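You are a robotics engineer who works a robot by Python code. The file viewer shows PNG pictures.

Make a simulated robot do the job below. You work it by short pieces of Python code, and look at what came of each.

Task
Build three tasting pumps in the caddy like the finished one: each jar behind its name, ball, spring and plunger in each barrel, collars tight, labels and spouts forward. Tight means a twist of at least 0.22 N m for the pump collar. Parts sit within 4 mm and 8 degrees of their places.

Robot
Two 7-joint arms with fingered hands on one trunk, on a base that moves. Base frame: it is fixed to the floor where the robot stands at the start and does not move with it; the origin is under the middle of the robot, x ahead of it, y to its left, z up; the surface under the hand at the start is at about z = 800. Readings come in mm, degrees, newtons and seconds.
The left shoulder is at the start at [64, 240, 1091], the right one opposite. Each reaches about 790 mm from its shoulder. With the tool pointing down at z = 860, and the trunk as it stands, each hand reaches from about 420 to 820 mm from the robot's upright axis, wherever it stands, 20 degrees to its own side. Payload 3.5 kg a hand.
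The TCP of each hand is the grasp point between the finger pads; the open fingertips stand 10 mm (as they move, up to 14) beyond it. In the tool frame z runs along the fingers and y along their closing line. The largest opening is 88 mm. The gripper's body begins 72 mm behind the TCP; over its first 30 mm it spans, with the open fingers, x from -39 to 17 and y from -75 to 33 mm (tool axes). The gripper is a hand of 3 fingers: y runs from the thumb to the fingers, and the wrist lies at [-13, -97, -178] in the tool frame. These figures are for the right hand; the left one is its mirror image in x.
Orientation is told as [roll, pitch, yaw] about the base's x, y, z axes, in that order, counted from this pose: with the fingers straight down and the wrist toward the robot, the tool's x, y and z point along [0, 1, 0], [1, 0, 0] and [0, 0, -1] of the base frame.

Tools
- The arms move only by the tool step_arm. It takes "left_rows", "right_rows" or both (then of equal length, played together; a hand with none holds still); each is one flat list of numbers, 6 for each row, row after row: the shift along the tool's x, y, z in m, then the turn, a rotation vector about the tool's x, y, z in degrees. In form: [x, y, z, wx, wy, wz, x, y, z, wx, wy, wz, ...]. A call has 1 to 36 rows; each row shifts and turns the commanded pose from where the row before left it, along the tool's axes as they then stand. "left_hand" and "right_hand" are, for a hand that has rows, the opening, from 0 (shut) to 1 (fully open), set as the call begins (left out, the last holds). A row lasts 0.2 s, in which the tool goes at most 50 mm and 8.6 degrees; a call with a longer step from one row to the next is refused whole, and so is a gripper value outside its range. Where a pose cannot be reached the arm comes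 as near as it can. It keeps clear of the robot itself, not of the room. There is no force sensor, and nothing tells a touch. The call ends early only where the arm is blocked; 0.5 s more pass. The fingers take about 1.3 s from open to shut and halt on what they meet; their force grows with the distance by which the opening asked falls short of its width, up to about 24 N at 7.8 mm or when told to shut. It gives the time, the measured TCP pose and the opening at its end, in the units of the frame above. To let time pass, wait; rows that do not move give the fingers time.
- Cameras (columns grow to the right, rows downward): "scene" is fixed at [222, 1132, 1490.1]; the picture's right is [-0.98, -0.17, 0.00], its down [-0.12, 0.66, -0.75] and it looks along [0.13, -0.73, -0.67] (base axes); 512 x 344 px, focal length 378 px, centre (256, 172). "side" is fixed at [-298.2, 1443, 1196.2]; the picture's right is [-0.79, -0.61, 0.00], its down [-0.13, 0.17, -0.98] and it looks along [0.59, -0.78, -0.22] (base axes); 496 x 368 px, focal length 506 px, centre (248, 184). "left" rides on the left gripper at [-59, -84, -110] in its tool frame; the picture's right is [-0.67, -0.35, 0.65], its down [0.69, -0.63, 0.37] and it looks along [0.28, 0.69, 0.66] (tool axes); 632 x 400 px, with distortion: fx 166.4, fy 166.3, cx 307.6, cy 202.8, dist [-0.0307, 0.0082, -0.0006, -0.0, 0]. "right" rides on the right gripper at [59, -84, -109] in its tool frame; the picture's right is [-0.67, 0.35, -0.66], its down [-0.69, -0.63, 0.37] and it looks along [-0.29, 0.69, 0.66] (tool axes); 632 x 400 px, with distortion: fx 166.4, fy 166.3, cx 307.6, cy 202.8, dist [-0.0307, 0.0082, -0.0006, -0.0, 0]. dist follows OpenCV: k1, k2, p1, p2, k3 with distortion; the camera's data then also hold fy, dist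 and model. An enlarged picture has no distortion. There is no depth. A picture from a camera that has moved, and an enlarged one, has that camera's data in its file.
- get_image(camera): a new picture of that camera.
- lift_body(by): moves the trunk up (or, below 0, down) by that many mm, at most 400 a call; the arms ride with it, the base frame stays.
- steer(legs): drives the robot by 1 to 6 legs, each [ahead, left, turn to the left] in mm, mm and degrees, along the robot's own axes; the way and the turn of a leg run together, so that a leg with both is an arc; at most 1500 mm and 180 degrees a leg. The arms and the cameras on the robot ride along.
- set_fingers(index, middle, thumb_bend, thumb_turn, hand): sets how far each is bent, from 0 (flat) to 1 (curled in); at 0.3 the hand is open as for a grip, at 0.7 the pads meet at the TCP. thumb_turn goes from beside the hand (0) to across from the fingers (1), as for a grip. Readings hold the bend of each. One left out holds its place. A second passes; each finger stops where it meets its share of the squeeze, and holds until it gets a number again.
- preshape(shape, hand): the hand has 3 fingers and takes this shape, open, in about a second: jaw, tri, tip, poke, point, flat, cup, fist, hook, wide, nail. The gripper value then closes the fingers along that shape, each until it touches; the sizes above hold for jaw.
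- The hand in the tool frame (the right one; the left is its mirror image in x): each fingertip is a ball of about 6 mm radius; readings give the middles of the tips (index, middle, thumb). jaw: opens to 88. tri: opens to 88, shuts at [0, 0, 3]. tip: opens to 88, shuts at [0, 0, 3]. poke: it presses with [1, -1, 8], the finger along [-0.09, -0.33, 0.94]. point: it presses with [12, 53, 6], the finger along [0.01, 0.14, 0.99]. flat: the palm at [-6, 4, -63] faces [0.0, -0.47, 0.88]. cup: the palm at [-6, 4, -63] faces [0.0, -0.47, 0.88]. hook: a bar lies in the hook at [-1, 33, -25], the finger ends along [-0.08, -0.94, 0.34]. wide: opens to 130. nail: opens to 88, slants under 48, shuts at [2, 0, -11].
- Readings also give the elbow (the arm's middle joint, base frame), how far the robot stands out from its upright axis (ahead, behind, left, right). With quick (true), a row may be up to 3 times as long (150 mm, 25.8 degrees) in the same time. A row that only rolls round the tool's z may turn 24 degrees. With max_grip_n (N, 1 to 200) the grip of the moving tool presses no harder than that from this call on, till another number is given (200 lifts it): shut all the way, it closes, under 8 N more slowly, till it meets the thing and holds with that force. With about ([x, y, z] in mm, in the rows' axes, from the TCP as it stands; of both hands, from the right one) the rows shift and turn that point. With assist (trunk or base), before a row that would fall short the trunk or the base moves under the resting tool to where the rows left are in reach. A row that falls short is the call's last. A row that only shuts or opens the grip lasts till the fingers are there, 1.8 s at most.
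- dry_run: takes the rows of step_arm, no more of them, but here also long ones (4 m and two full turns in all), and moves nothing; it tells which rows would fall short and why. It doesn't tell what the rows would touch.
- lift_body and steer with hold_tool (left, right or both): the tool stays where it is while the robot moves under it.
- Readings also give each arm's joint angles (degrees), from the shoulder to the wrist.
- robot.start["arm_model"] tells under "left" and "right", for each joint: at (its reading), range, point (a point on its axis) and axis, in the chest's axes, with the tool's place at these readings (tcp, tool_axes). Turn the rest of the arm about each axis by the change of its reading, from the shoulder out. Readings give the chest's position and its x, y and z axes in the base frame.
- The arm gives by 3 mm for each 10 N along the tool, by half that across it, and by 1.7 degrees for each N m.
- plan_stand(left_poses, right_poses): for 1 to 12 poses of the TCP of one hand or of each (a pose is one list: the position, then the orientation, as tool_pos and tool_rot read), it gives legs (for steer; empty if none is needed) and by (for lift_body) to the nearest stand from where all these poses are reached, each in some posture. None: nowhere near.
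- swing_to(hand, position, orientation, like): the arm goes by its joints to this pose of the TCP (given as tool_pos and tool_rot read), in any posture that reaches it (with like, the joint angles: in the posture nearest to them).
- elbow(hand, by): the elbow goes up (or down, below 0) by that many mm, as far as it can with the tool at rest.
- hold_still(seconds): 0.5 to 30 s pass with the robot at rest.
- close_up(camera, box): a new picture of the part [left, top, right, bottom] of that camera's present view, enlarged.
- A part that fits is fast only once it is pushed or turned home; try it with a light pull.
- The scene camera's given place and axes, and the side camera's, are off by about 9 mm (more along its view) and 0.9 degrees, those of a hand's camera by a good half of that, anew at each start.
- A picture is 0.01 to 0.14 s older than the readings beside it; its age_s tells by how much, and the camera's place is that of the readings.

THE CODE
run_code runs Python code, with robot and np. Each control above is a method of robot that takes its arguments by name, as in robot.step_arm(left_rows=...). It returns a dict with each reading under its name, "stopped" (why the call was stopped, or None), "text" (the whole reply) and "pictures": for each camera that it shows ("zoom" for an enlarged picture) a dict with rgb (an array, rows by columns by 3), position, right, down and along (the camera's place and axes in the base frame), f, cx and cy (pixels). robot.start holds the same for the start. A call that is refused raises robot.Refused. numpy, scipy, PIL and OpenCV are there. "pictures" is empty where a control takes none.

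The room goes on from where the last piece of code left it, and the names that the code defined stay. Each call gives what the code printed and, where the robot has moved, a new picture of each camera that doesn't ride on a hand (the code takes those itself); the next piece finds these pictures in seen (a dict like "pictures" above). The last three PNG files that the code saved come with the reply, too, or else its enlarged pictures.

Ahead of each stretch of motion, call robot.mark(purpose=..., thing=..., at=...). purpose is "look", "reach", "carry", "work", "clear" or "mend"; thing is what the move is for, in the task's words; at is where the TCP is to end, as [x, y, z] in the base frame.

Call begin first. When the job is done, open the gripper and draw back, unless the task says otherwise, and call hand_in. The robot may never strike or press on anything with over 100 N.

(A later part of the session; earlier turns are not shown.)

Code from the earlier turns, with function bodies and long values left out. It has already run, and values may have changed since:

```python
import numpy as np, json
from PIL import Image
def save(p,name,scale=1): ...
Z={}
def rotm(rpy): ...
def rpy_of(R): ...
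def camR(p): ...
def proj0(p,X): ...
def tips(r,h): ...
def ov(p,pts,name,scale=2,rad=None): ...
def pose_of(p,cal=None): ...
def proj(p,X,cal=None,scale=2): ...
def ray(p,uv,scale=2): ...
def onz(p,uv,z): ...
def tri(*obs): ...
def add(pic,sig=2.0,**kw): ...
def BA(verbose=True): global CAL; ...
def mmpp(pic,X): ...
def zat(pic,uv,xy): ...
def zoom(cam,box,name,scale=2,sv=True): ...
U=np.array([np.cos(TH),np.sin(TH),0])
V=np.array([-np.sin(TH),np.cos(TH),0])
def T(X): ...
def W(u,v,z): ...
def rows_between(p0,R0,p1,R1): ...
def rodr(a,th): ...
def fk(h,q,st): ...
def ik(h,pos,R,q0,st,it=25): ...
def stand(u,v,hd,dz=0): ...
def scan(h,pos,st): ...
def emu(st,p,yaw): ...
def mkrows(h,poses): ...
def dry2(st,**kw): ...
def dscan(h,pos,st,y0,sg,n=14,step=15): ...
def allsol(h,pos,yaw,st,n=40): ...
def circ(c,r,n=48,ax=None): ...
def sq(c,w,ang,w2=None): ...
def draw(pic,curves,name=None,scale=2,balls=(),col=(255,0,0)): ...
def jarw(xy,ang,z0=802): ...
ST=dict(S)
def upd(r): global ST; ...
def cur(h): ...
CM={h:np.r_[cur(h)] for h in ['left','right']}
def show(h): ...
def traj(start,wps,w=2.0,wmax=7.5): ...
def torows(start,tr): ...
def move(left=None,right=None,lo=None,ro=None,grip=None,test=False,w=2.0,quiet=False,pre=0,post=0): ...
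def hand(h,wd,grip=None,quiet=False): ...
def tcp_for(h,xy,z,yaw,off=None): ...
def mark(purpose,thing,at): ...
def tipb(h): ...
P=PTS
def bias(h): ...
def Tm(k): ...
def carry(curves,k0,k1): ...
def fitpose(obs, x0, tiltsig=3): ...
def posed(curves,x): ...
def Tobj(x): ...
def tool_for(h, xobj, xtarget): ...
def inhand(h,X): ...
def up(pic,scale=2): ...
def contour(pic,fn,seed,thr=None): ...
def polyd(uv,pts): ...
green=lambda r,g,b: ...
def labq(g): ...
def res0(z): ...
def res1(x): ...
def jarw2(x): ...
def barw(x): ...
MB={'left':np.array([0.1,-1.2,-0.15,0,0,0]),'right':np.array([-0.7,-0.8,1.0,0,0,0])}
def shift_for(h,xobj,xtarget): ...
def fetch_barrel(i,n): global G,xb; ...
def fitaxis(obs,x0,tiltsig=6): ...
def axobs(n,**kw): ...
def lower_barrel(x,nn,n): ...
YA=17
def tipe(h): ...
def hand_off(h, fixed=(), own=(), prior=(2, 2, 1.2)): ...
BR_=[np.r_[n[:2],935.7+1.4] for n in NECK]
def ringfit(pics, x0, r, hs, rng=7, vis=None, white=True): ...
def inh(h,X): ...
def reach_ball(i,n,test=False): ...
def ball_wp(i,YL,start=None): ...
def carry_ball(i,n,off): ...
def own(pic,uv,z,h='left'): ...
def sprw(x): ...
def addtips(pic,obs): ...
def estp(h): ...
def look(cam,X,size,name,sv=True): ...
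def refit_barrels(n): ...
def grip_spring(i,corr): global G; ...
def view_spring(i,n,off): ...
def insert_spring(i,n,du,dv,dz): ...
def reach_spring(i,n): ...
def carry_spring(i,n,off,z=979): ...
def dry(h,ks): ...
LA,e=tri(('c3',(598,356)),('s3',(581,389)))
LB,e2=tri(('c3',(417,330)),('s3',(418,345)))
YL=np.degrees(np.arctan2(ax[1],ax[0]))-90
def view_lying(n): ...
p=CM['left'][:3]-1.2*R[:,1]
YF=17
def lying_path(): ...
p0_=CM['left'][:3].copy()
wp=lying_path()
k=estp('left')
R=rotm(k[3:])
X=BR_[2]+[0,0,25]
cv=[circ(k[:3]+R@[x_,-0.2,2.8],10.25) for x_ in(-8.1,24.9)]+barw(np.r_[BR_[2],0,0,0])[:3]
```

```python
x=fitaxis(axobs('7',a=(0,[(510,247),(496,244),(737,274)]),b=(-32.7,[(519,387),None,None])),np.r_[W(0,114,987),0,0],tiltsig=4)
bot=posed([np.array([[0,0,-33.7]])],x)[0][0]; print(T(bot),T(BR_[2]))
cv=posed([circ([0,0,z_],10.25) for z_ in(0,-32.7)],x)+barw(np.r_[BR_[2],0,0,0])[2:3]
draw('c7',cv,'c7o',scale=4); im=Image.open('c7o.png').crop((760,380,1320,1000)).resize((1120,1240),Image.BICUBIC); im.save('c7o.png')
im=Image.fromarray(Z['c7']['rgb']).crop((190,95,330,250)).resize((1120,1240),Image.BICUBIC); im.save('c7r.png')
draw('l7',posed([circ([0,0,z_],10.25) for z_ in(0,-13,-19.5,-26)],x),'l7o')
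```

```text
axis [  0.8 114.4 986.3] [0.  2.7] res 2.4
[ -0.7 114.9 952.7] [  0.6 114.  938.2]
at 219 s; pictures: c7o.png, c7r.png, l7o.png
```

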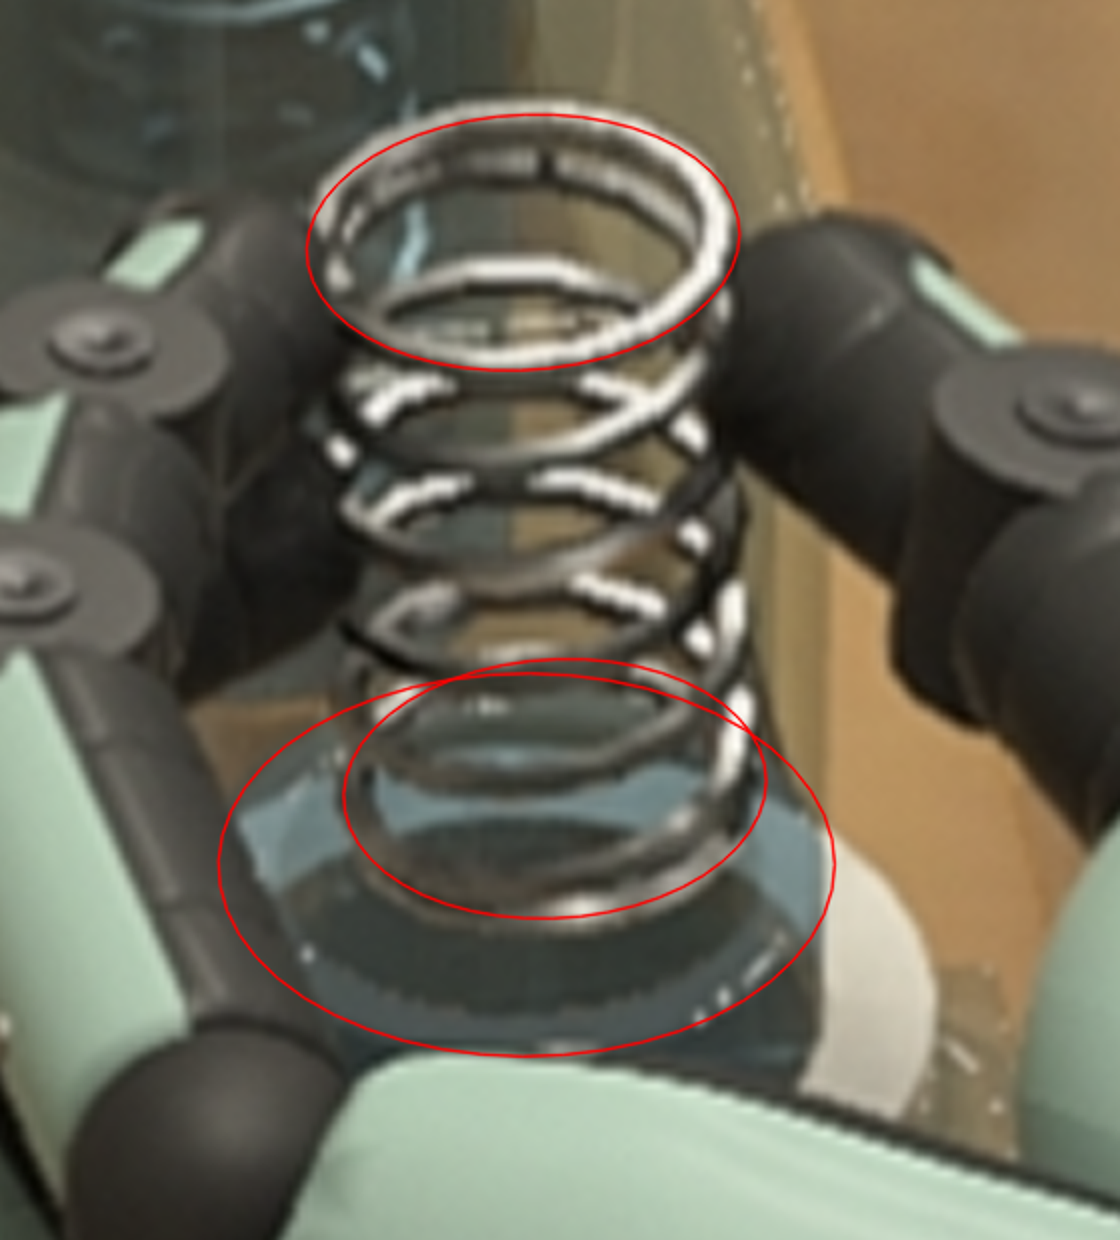

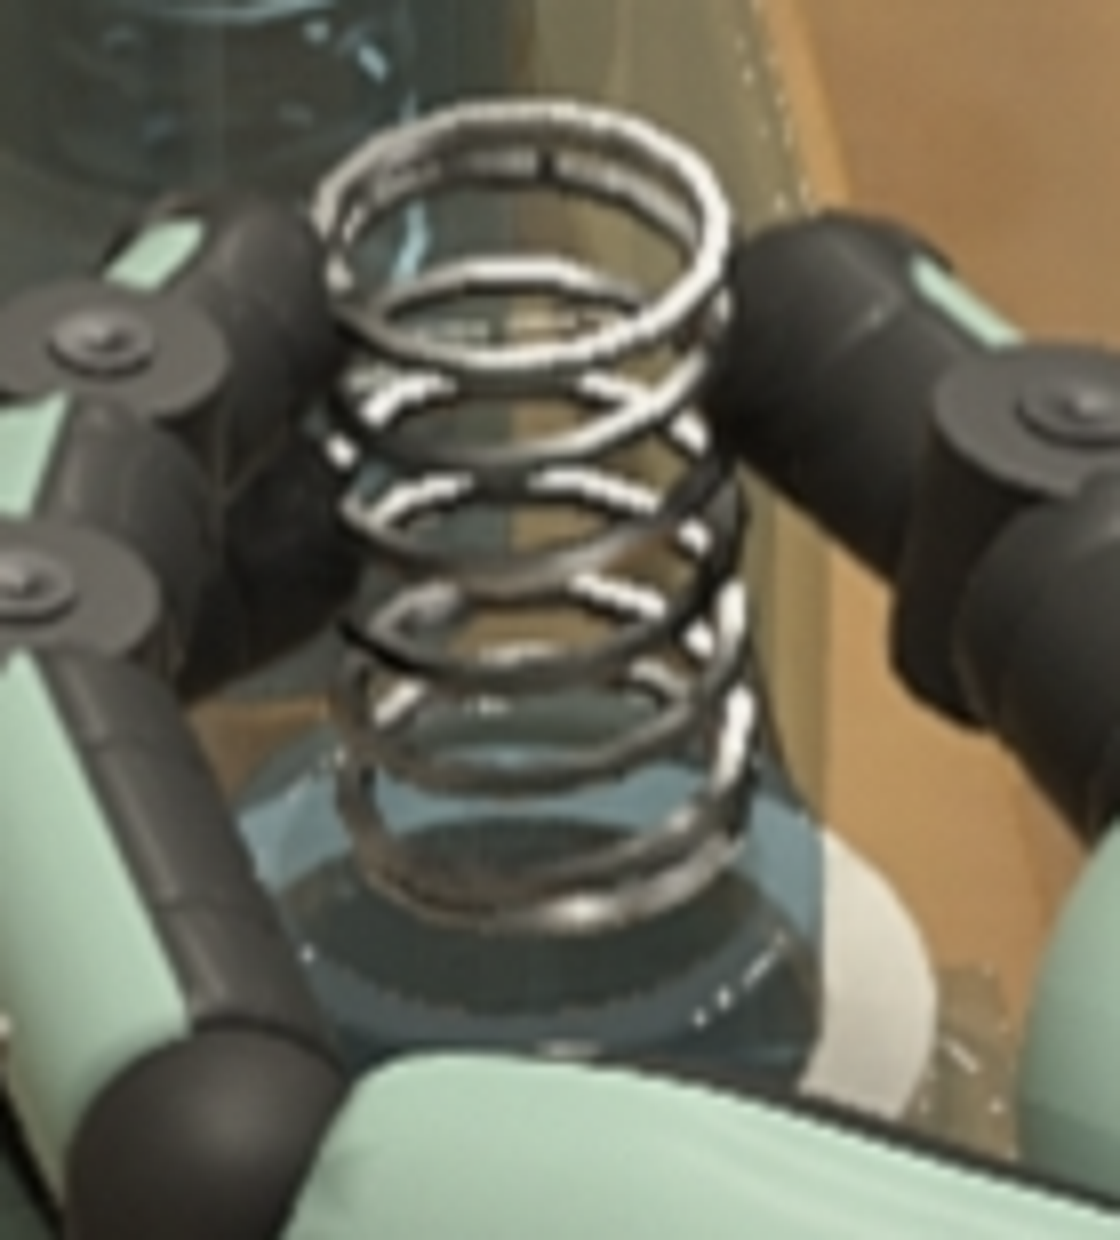

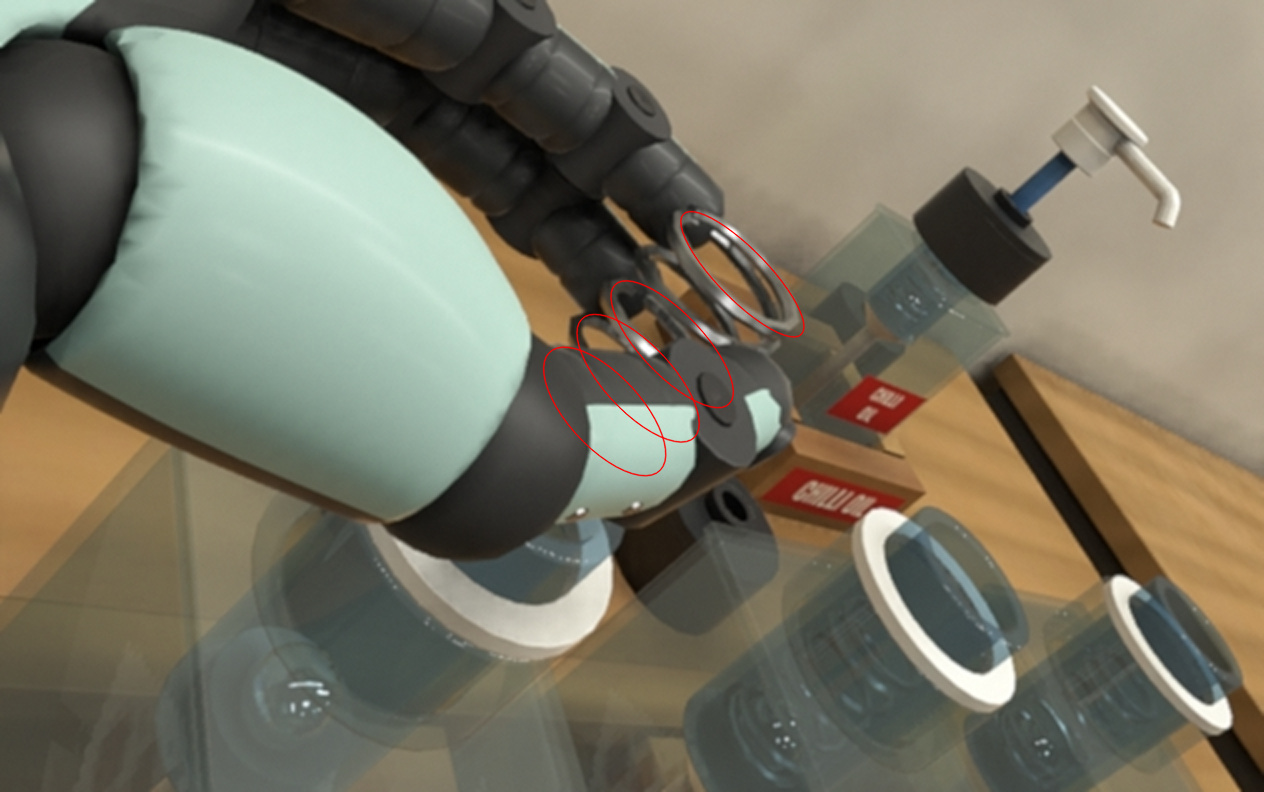

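```python
p=CM['left'][:3]+1.1*U-0.9*V; a=CM['left'][3:].copy()
move(left=[(p-[0,0,1.5],a,3),(p-[0,0,13.3],a,4.5)],w=1.3)
X=BR_[2]+[0,0,20]
look('scene',X,80,'c8'); look('side',X,90,'s8'); look('left',X,100,'l8')
```

```text
left t 220.6 stop None pos [321.1 458.8 966.1] T [  1.8 116.1 966.1] rot [-90.   -0.1  17. ] err [ 0.6 -0.6  0.6  0.  -0.1  0. ] w 18.2 tips [[-5.1, 14.1, 2.8], [9.2, 12.7, 2.6], [-0.6, -14.2, 1.9]] q [ 17.  48.  -5. 116. 127. -42.  41.] elb [-105.  599.  884.]
at 221 s; pictures: scene, side, c8.png, s8.png, l8.png
```

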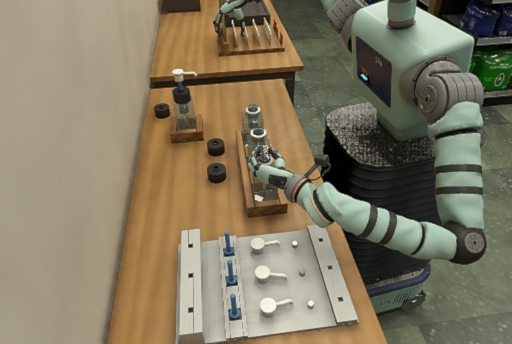

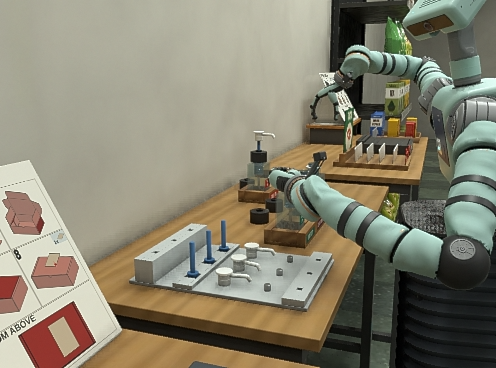

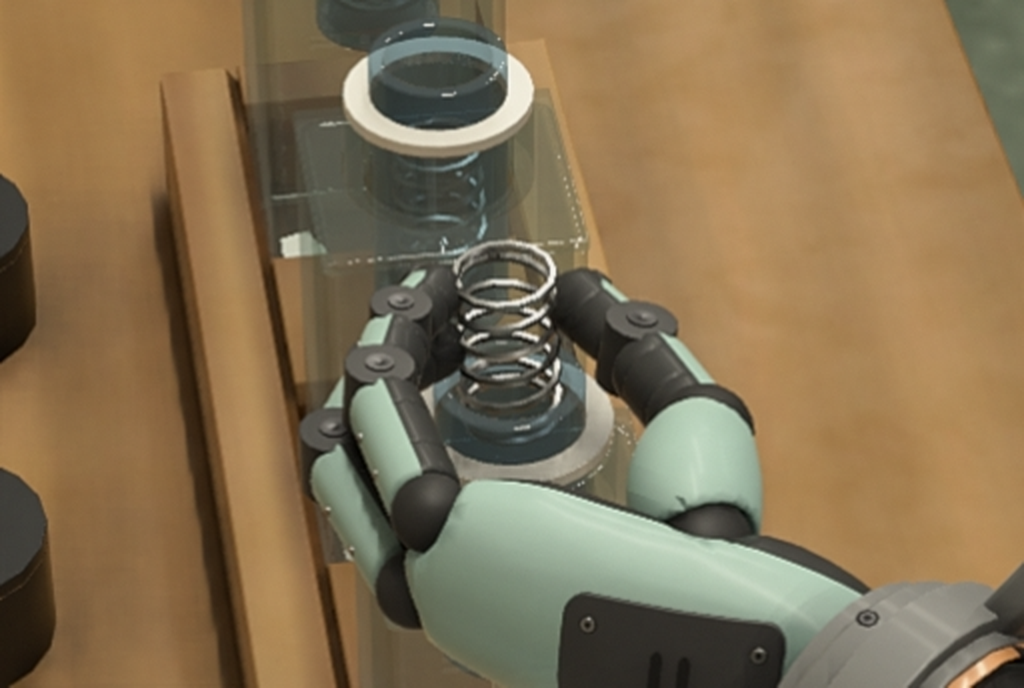

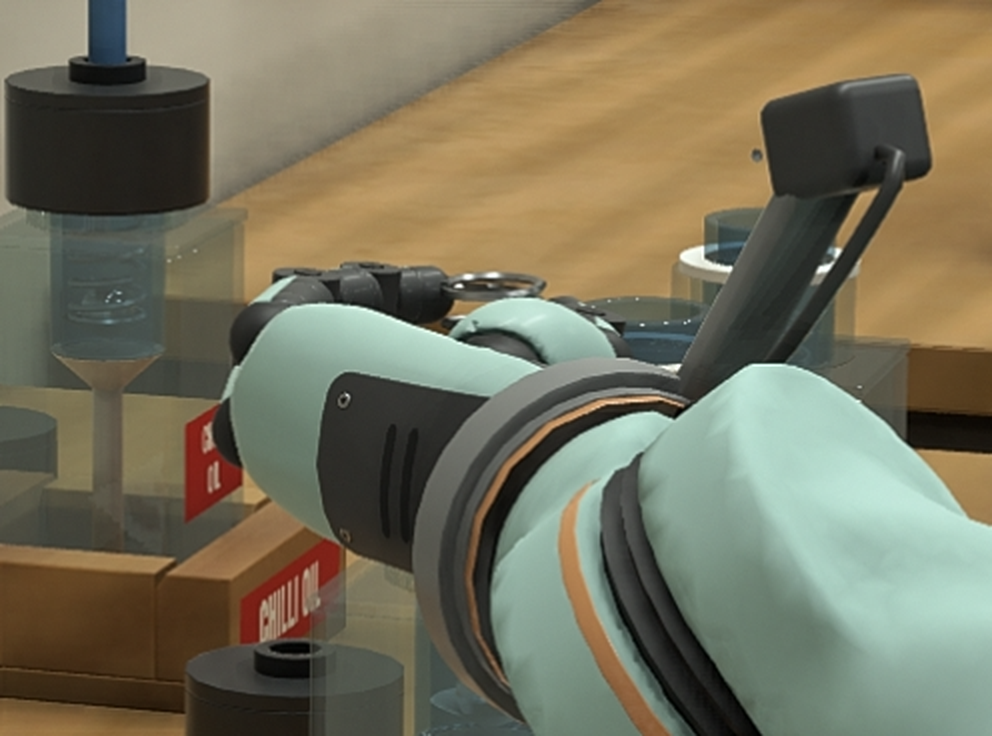

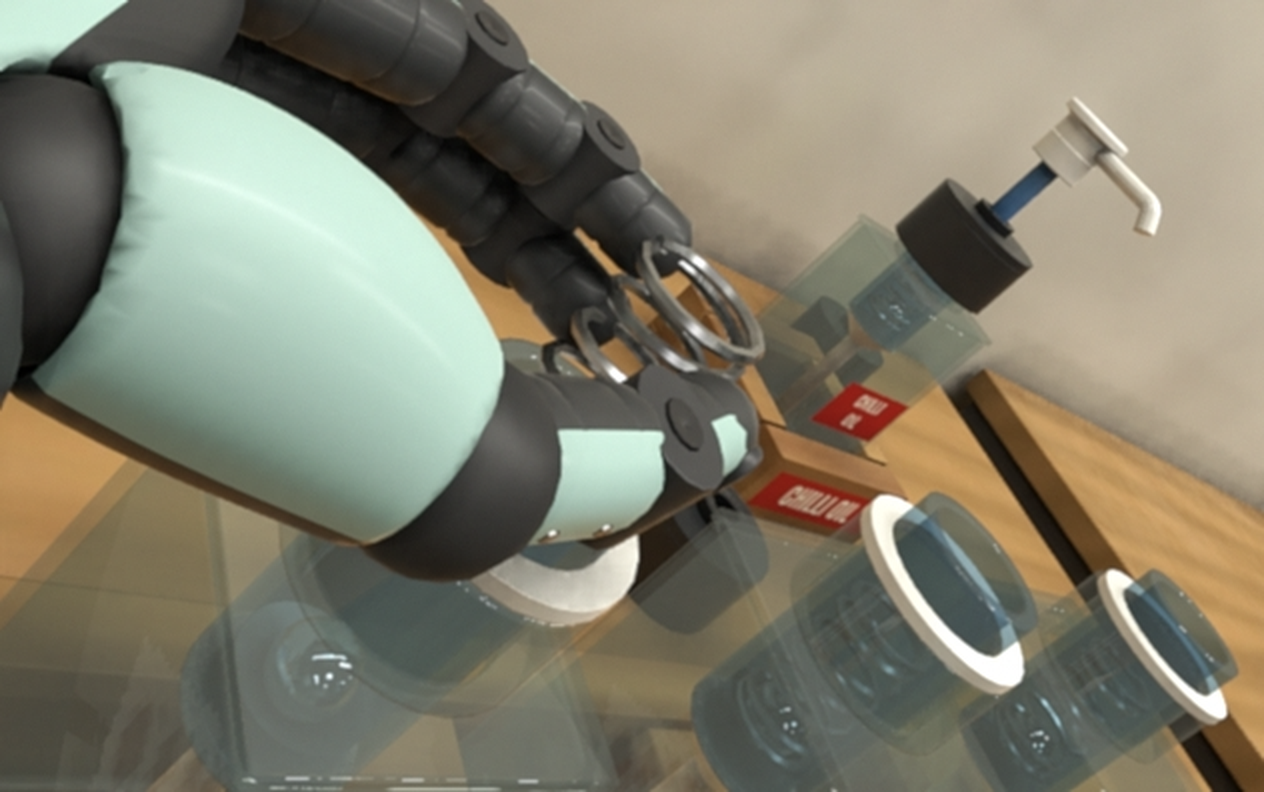

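```python
mark('clear','spring',CM['left'][:3])
hand('left',30)
X=BR_[2]+[0,0,0]
look('scene',X,80,'c9'); look('left',X,100,'l9')
look('side',(P['p0']+P['p2'])/2-[0,0,35],130,'s9')
```

```text
left t 221.8 stop None pos [321.2 458.9 965.7] T [  1.9 116.1 965.7] rot [-90.   -0.1  17. ] err [ 0.7 -0.5  0.2  0.  -0.1  0. ] w 29.7 tips [[-5.3, 20.8, 3.5], [9.3, 21.1, 2.8], [0.5, -20.8, 1.9]] q [ 17.  48.  -5. 116. 127. -42.  41.] elb [-104.  594.  886.]
at 222 s; pictures: scene, side, c9.png, l9.png, s9.png
```

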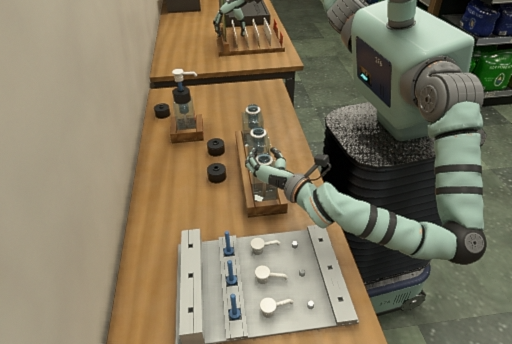

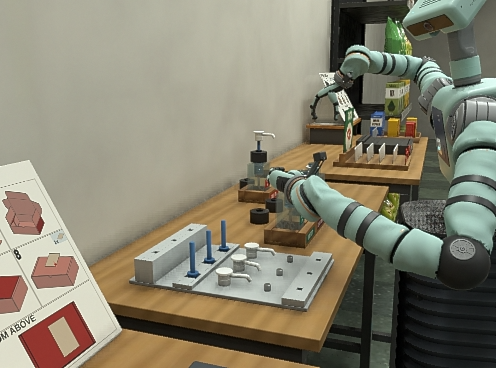

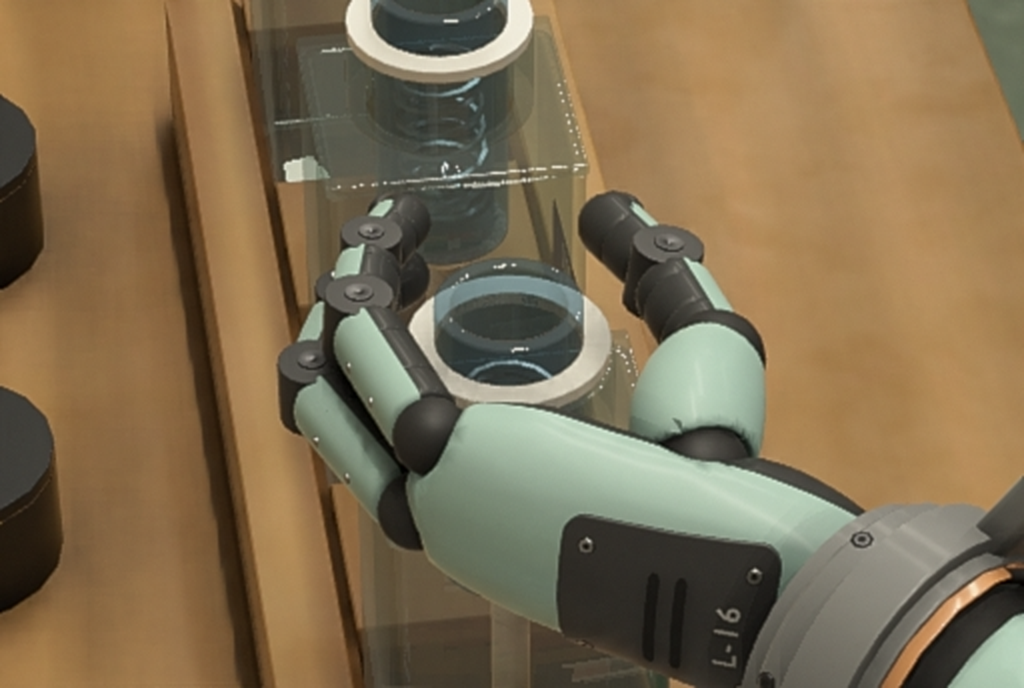

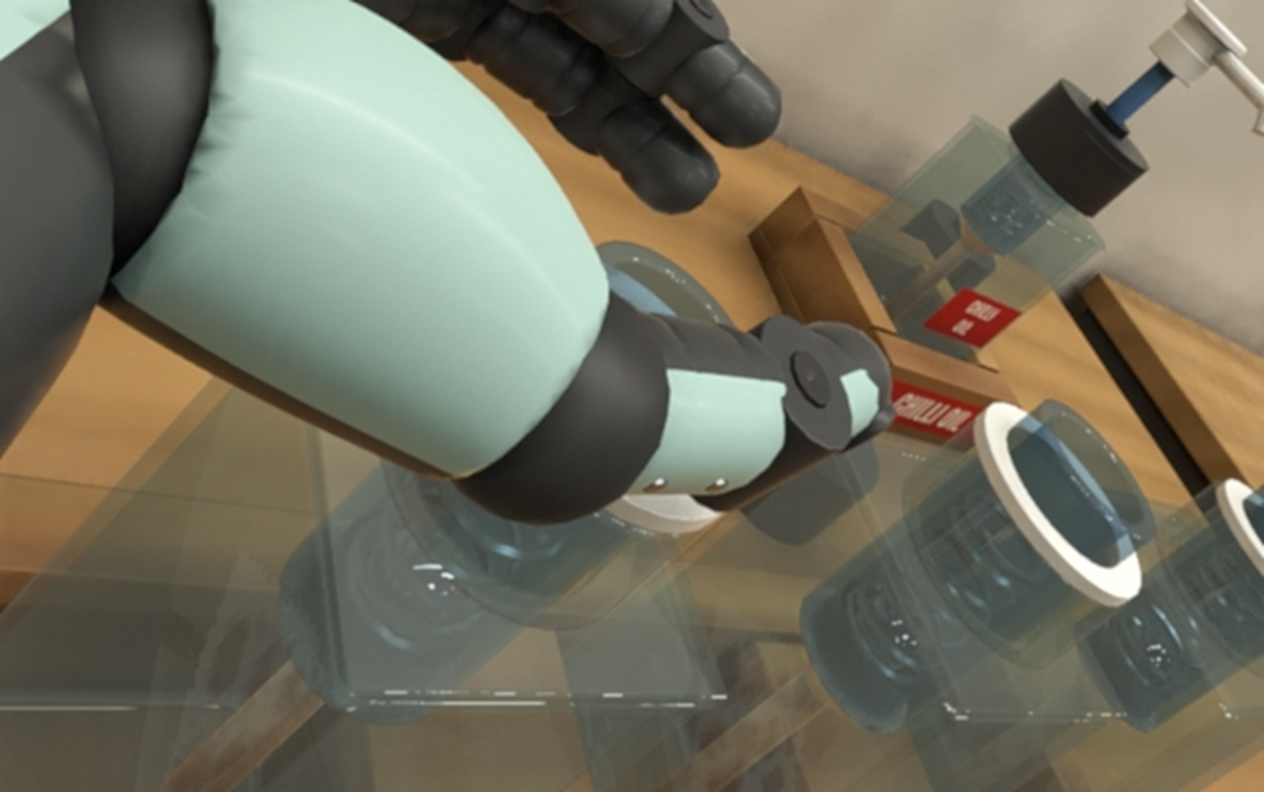

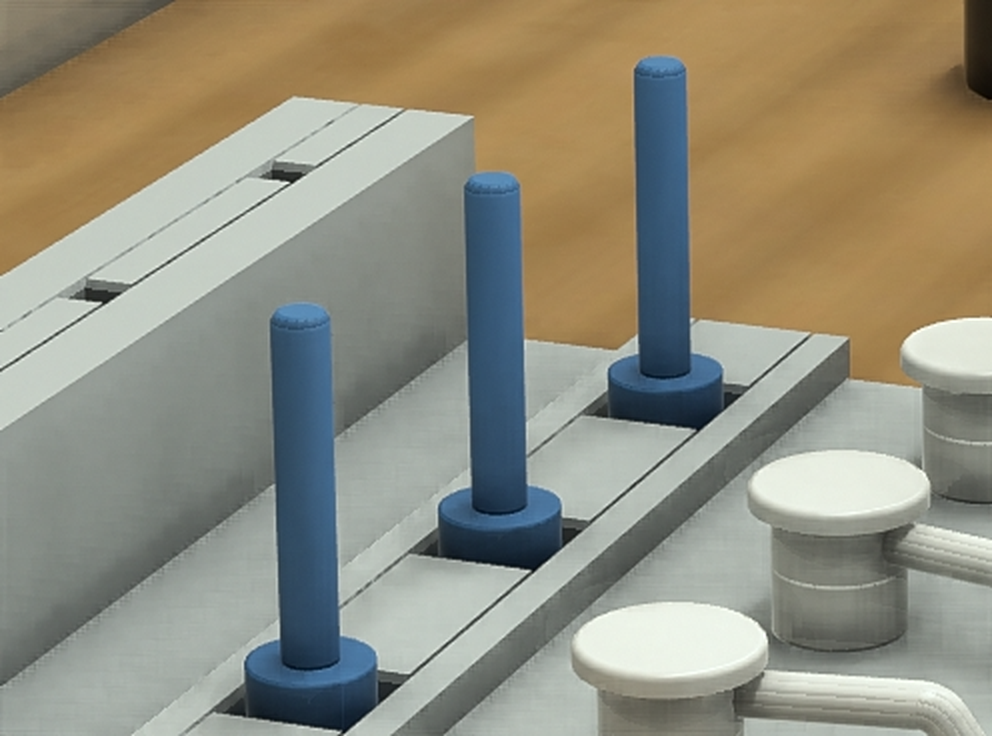

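```python
def plw(x): # origin stem top
    return posed([circ([0,0,-1],4.7),circ([0,0,-60.5],10.75),circ([0,0,-74],10.75)],x)
def view_pl(n,s,X=None,extra=[],size=90):
    X=s[:3]-[0,0,35] if X is None else X
    look('scene',X,size,'c'+n,sv=False); look('side',X,size,'s'+n,sv=False); look('left',X,110,'l'+n,sv=False)
    for c in 'csl': draw(c+n,plw(np.r_[s,0,0,0][:6])+extra,balls=tipe('left'))
s=P['p0'].copy(); print(T(s))
g=tcp_for('left',s,855,YA,[1.5,-1.0,0])-MB['left'][:3]; mark('reach','plunger',g)
p=CM['left'][:3].copy()
move(left=[(p+[0,0,14]+14*V,[-88,0,17],14),(W(50,210,985),[-45,0,17],36),(g+[0,0,85],[0,0,17],32),(g+[0,0,45],YA,22),(g,YA,12)],lo=24,post=1)
view_pl('p0',s); print(inh('left',s).round(1))
```

```text
[105.6 275.  883.1]
left t 226.4 stop None pos [374.9 638.9 855. ] T [105.5 272.8 855. ] rot [ 0.   0.1 17. ] err [-0.1 -1.6 -0.3  0.   0.1  0. ] w 26.0 tips [[-4.8, 17.7, 2.4], [8.4, 17.4, 2.9], [0.0, -19.6, 2.3]] q [ 53.  68. -38. 100.  77. -75.  56.] elb [  -6.  663. 1020.]
[  1.7  -1.1 -28.5]
at 226 s; pictures: scene, side, cp0.png, sp0.png, lp0.png
```

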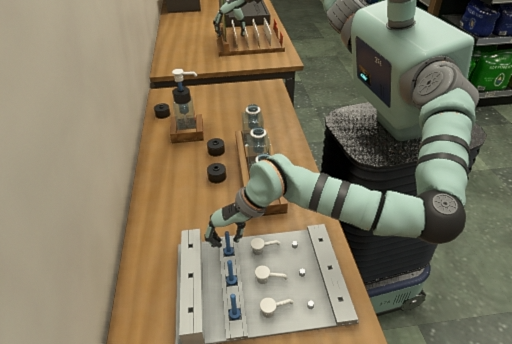

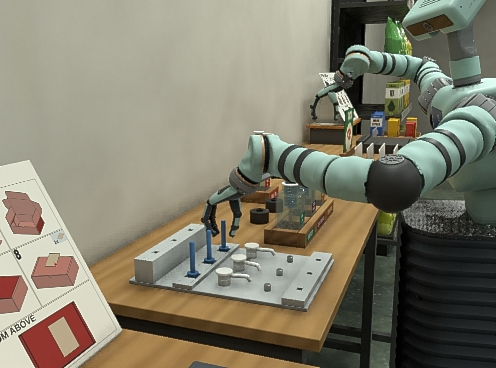

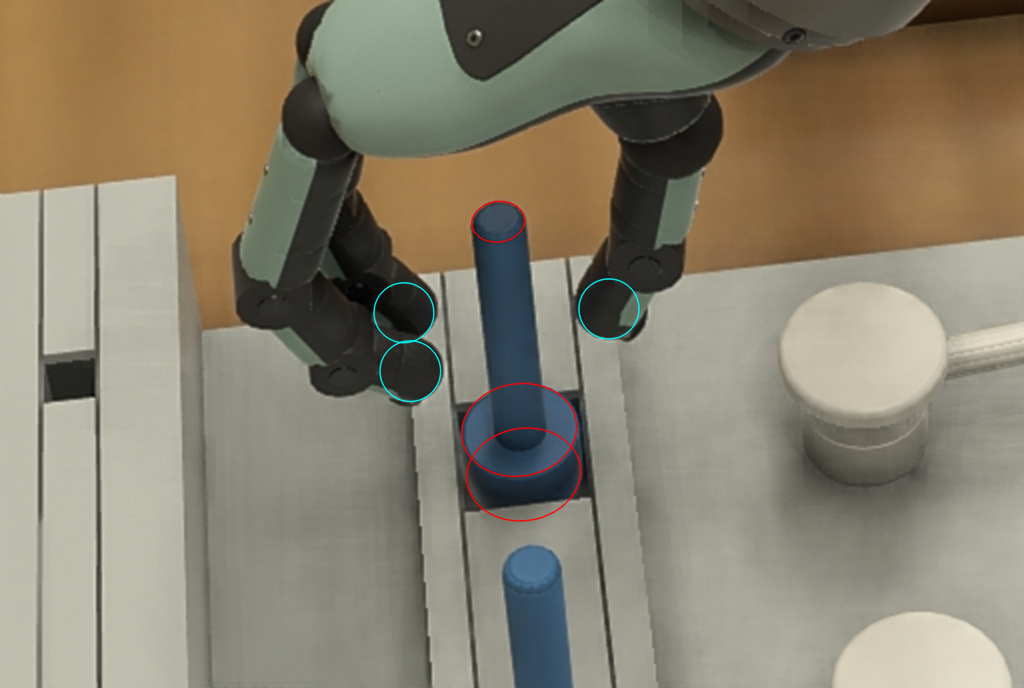

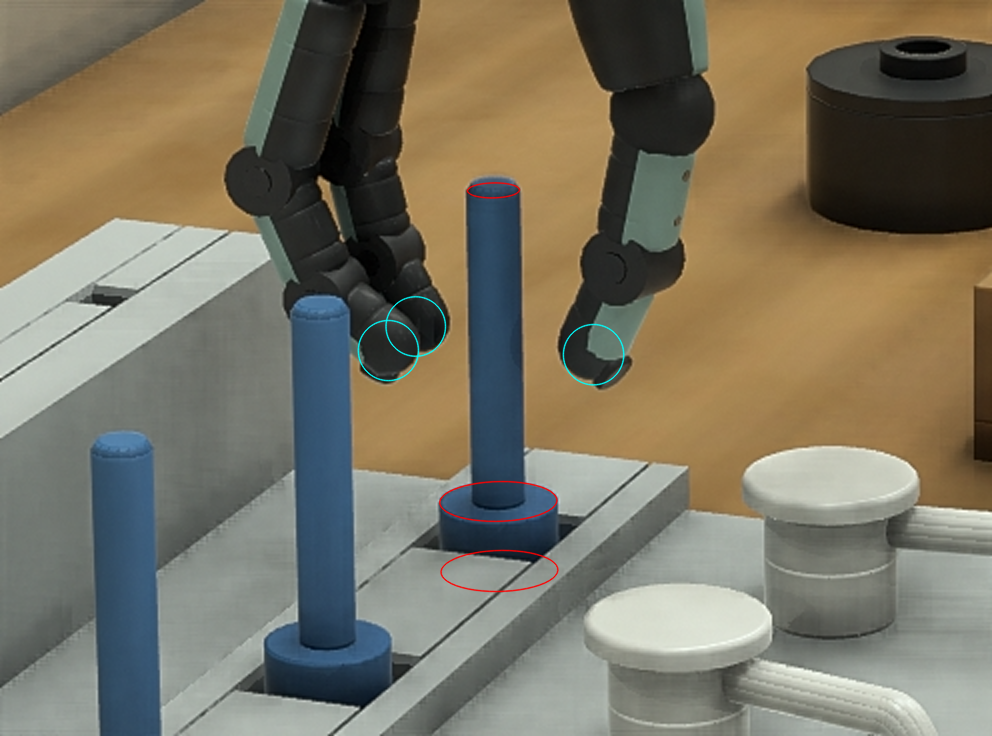

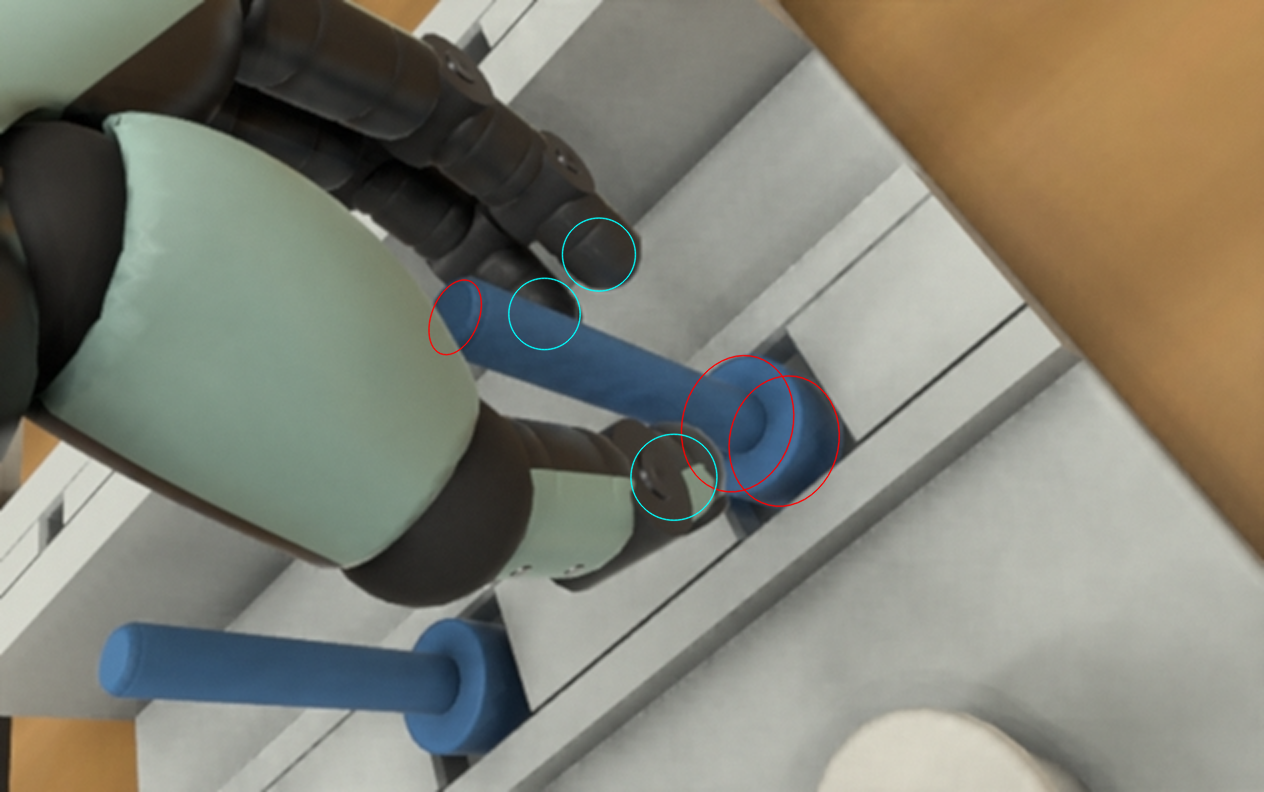

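```python
p=CM['left'][:3]-1.5*U
move(left=[(p,YA,3)],w=1,lo=1.5,grip=7,post=4); print(ST['left_bend'])
view_pl('p1',P['p0'])
```

```text
left t 228.6 stop None pos [374.9 638.5 855.6] T [105.4 272.4 855.6] rot [ 0.   0.1 17. ] err [ 1.3 -1.6  0.3  0.   0.1  0. ] w 1.1 tips [[-4.5, 3.4, 3.0], [10.0, 5.7, 4.8], [0.1, -10.1, 1.9]] q [ 53.  68. -38. 100.  77. -75.  56.] elb [  -6.  666. 1019.]
[0.7, 0.7, 0.67, 1.0]
at 229 s; pictures: scene, side, cp1.png, sp1.png, lp1.png
```

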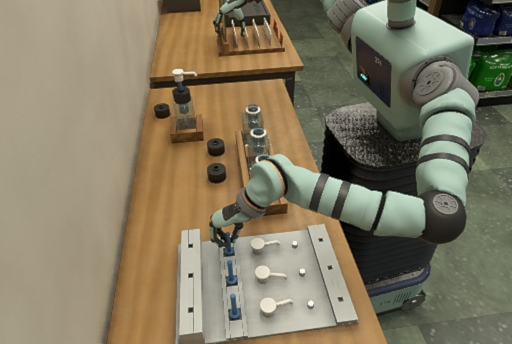

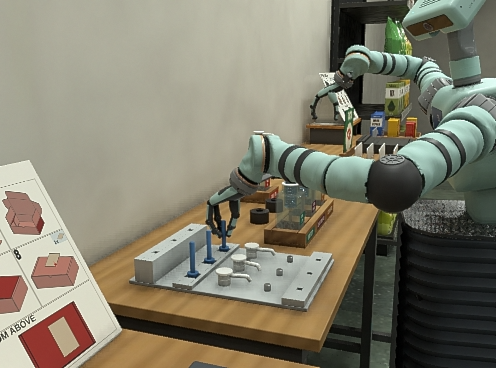

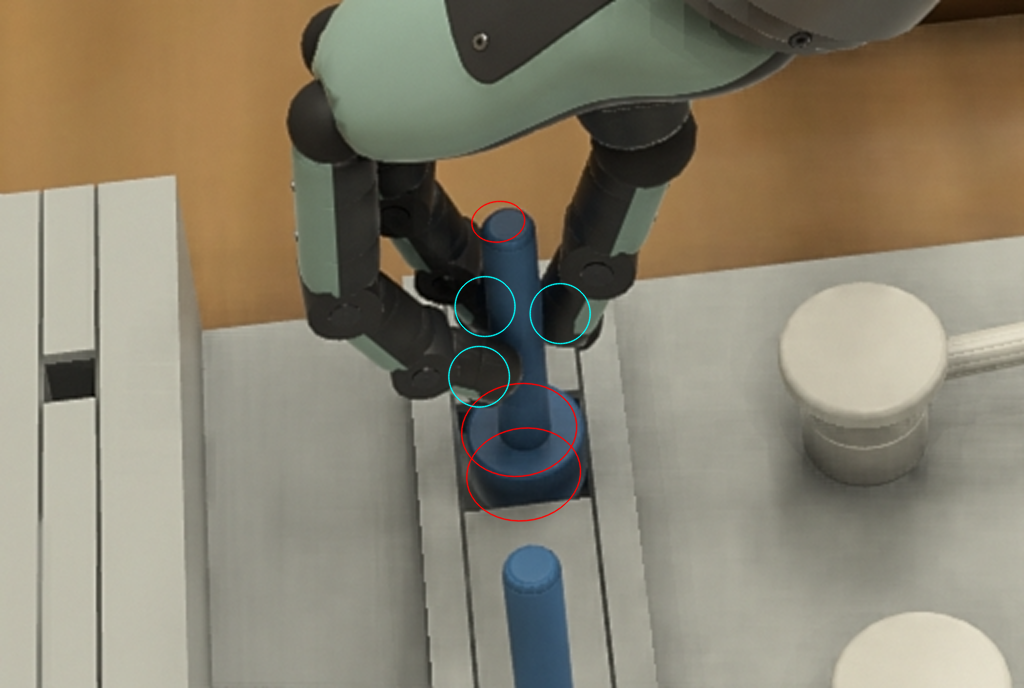

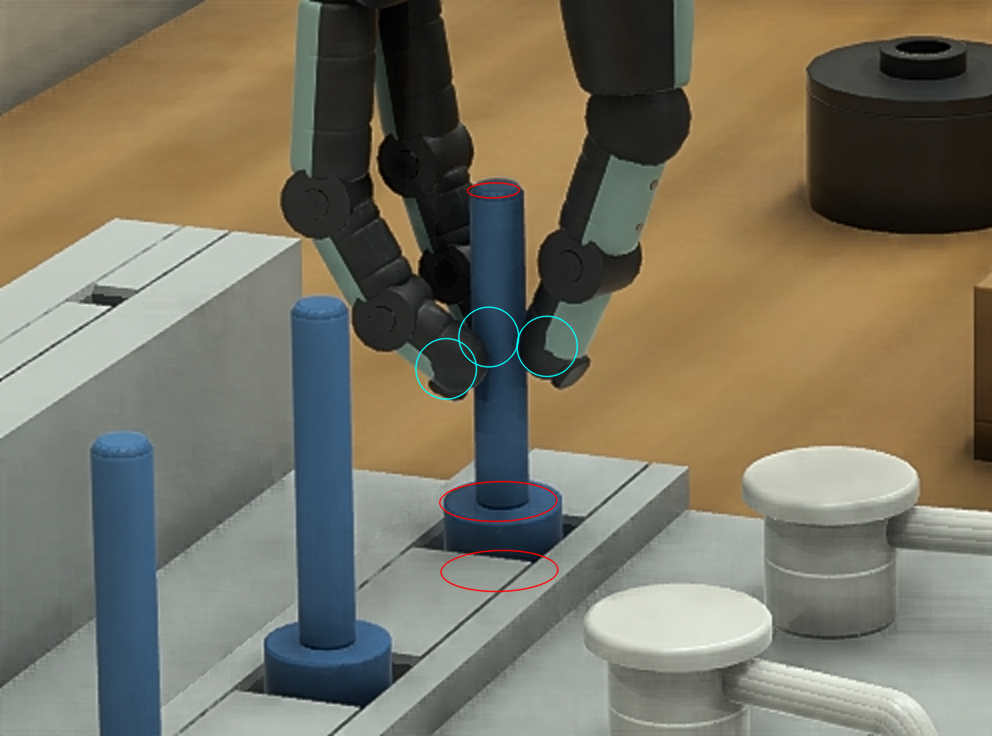

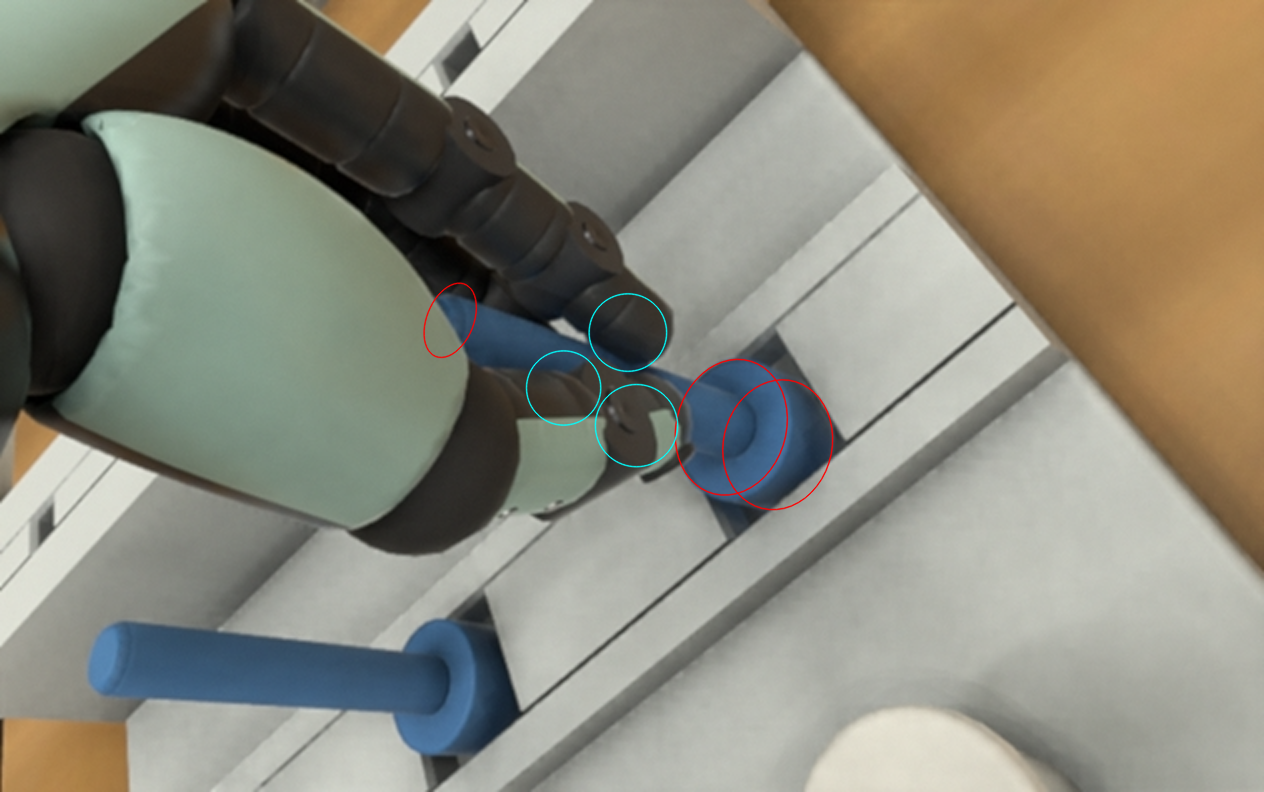

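```python
b=BR_[0]; mark('carry','plunger',[b[0],b[1],972])
p=CM['left'][:3].copy()
move(left=[(p+[0,0,10],YA,6),(p+[0,0,30],YA,11)],w=1.5); print(ST['left_bend'])
view_pl('p2',P['p0']+[0,0,30]-1.0*U+0.5*V)
```

```text
left t 229.9 stop None pos [374.9 637.6 884.4] T [105.1 271.6 884.4] rot [ 0.   0.1 17. ] err [ 1.3 -2.5 -0.9  0.   0.1  0. ] w 0.0 tips [[-3.9, 3.1, 3.2], [8.9, 5.4, 4.3], [-0.1, -9.4, 2.5]] q [ 56.  70. -37. 102.  81. -78.  57.] elb [  -5.  667. 1033.]
[0.7, 0.7, 0.68, 1.0]
at 230 s; pictures: scene, side, cp2.png, sp2.png, lp2.png
```

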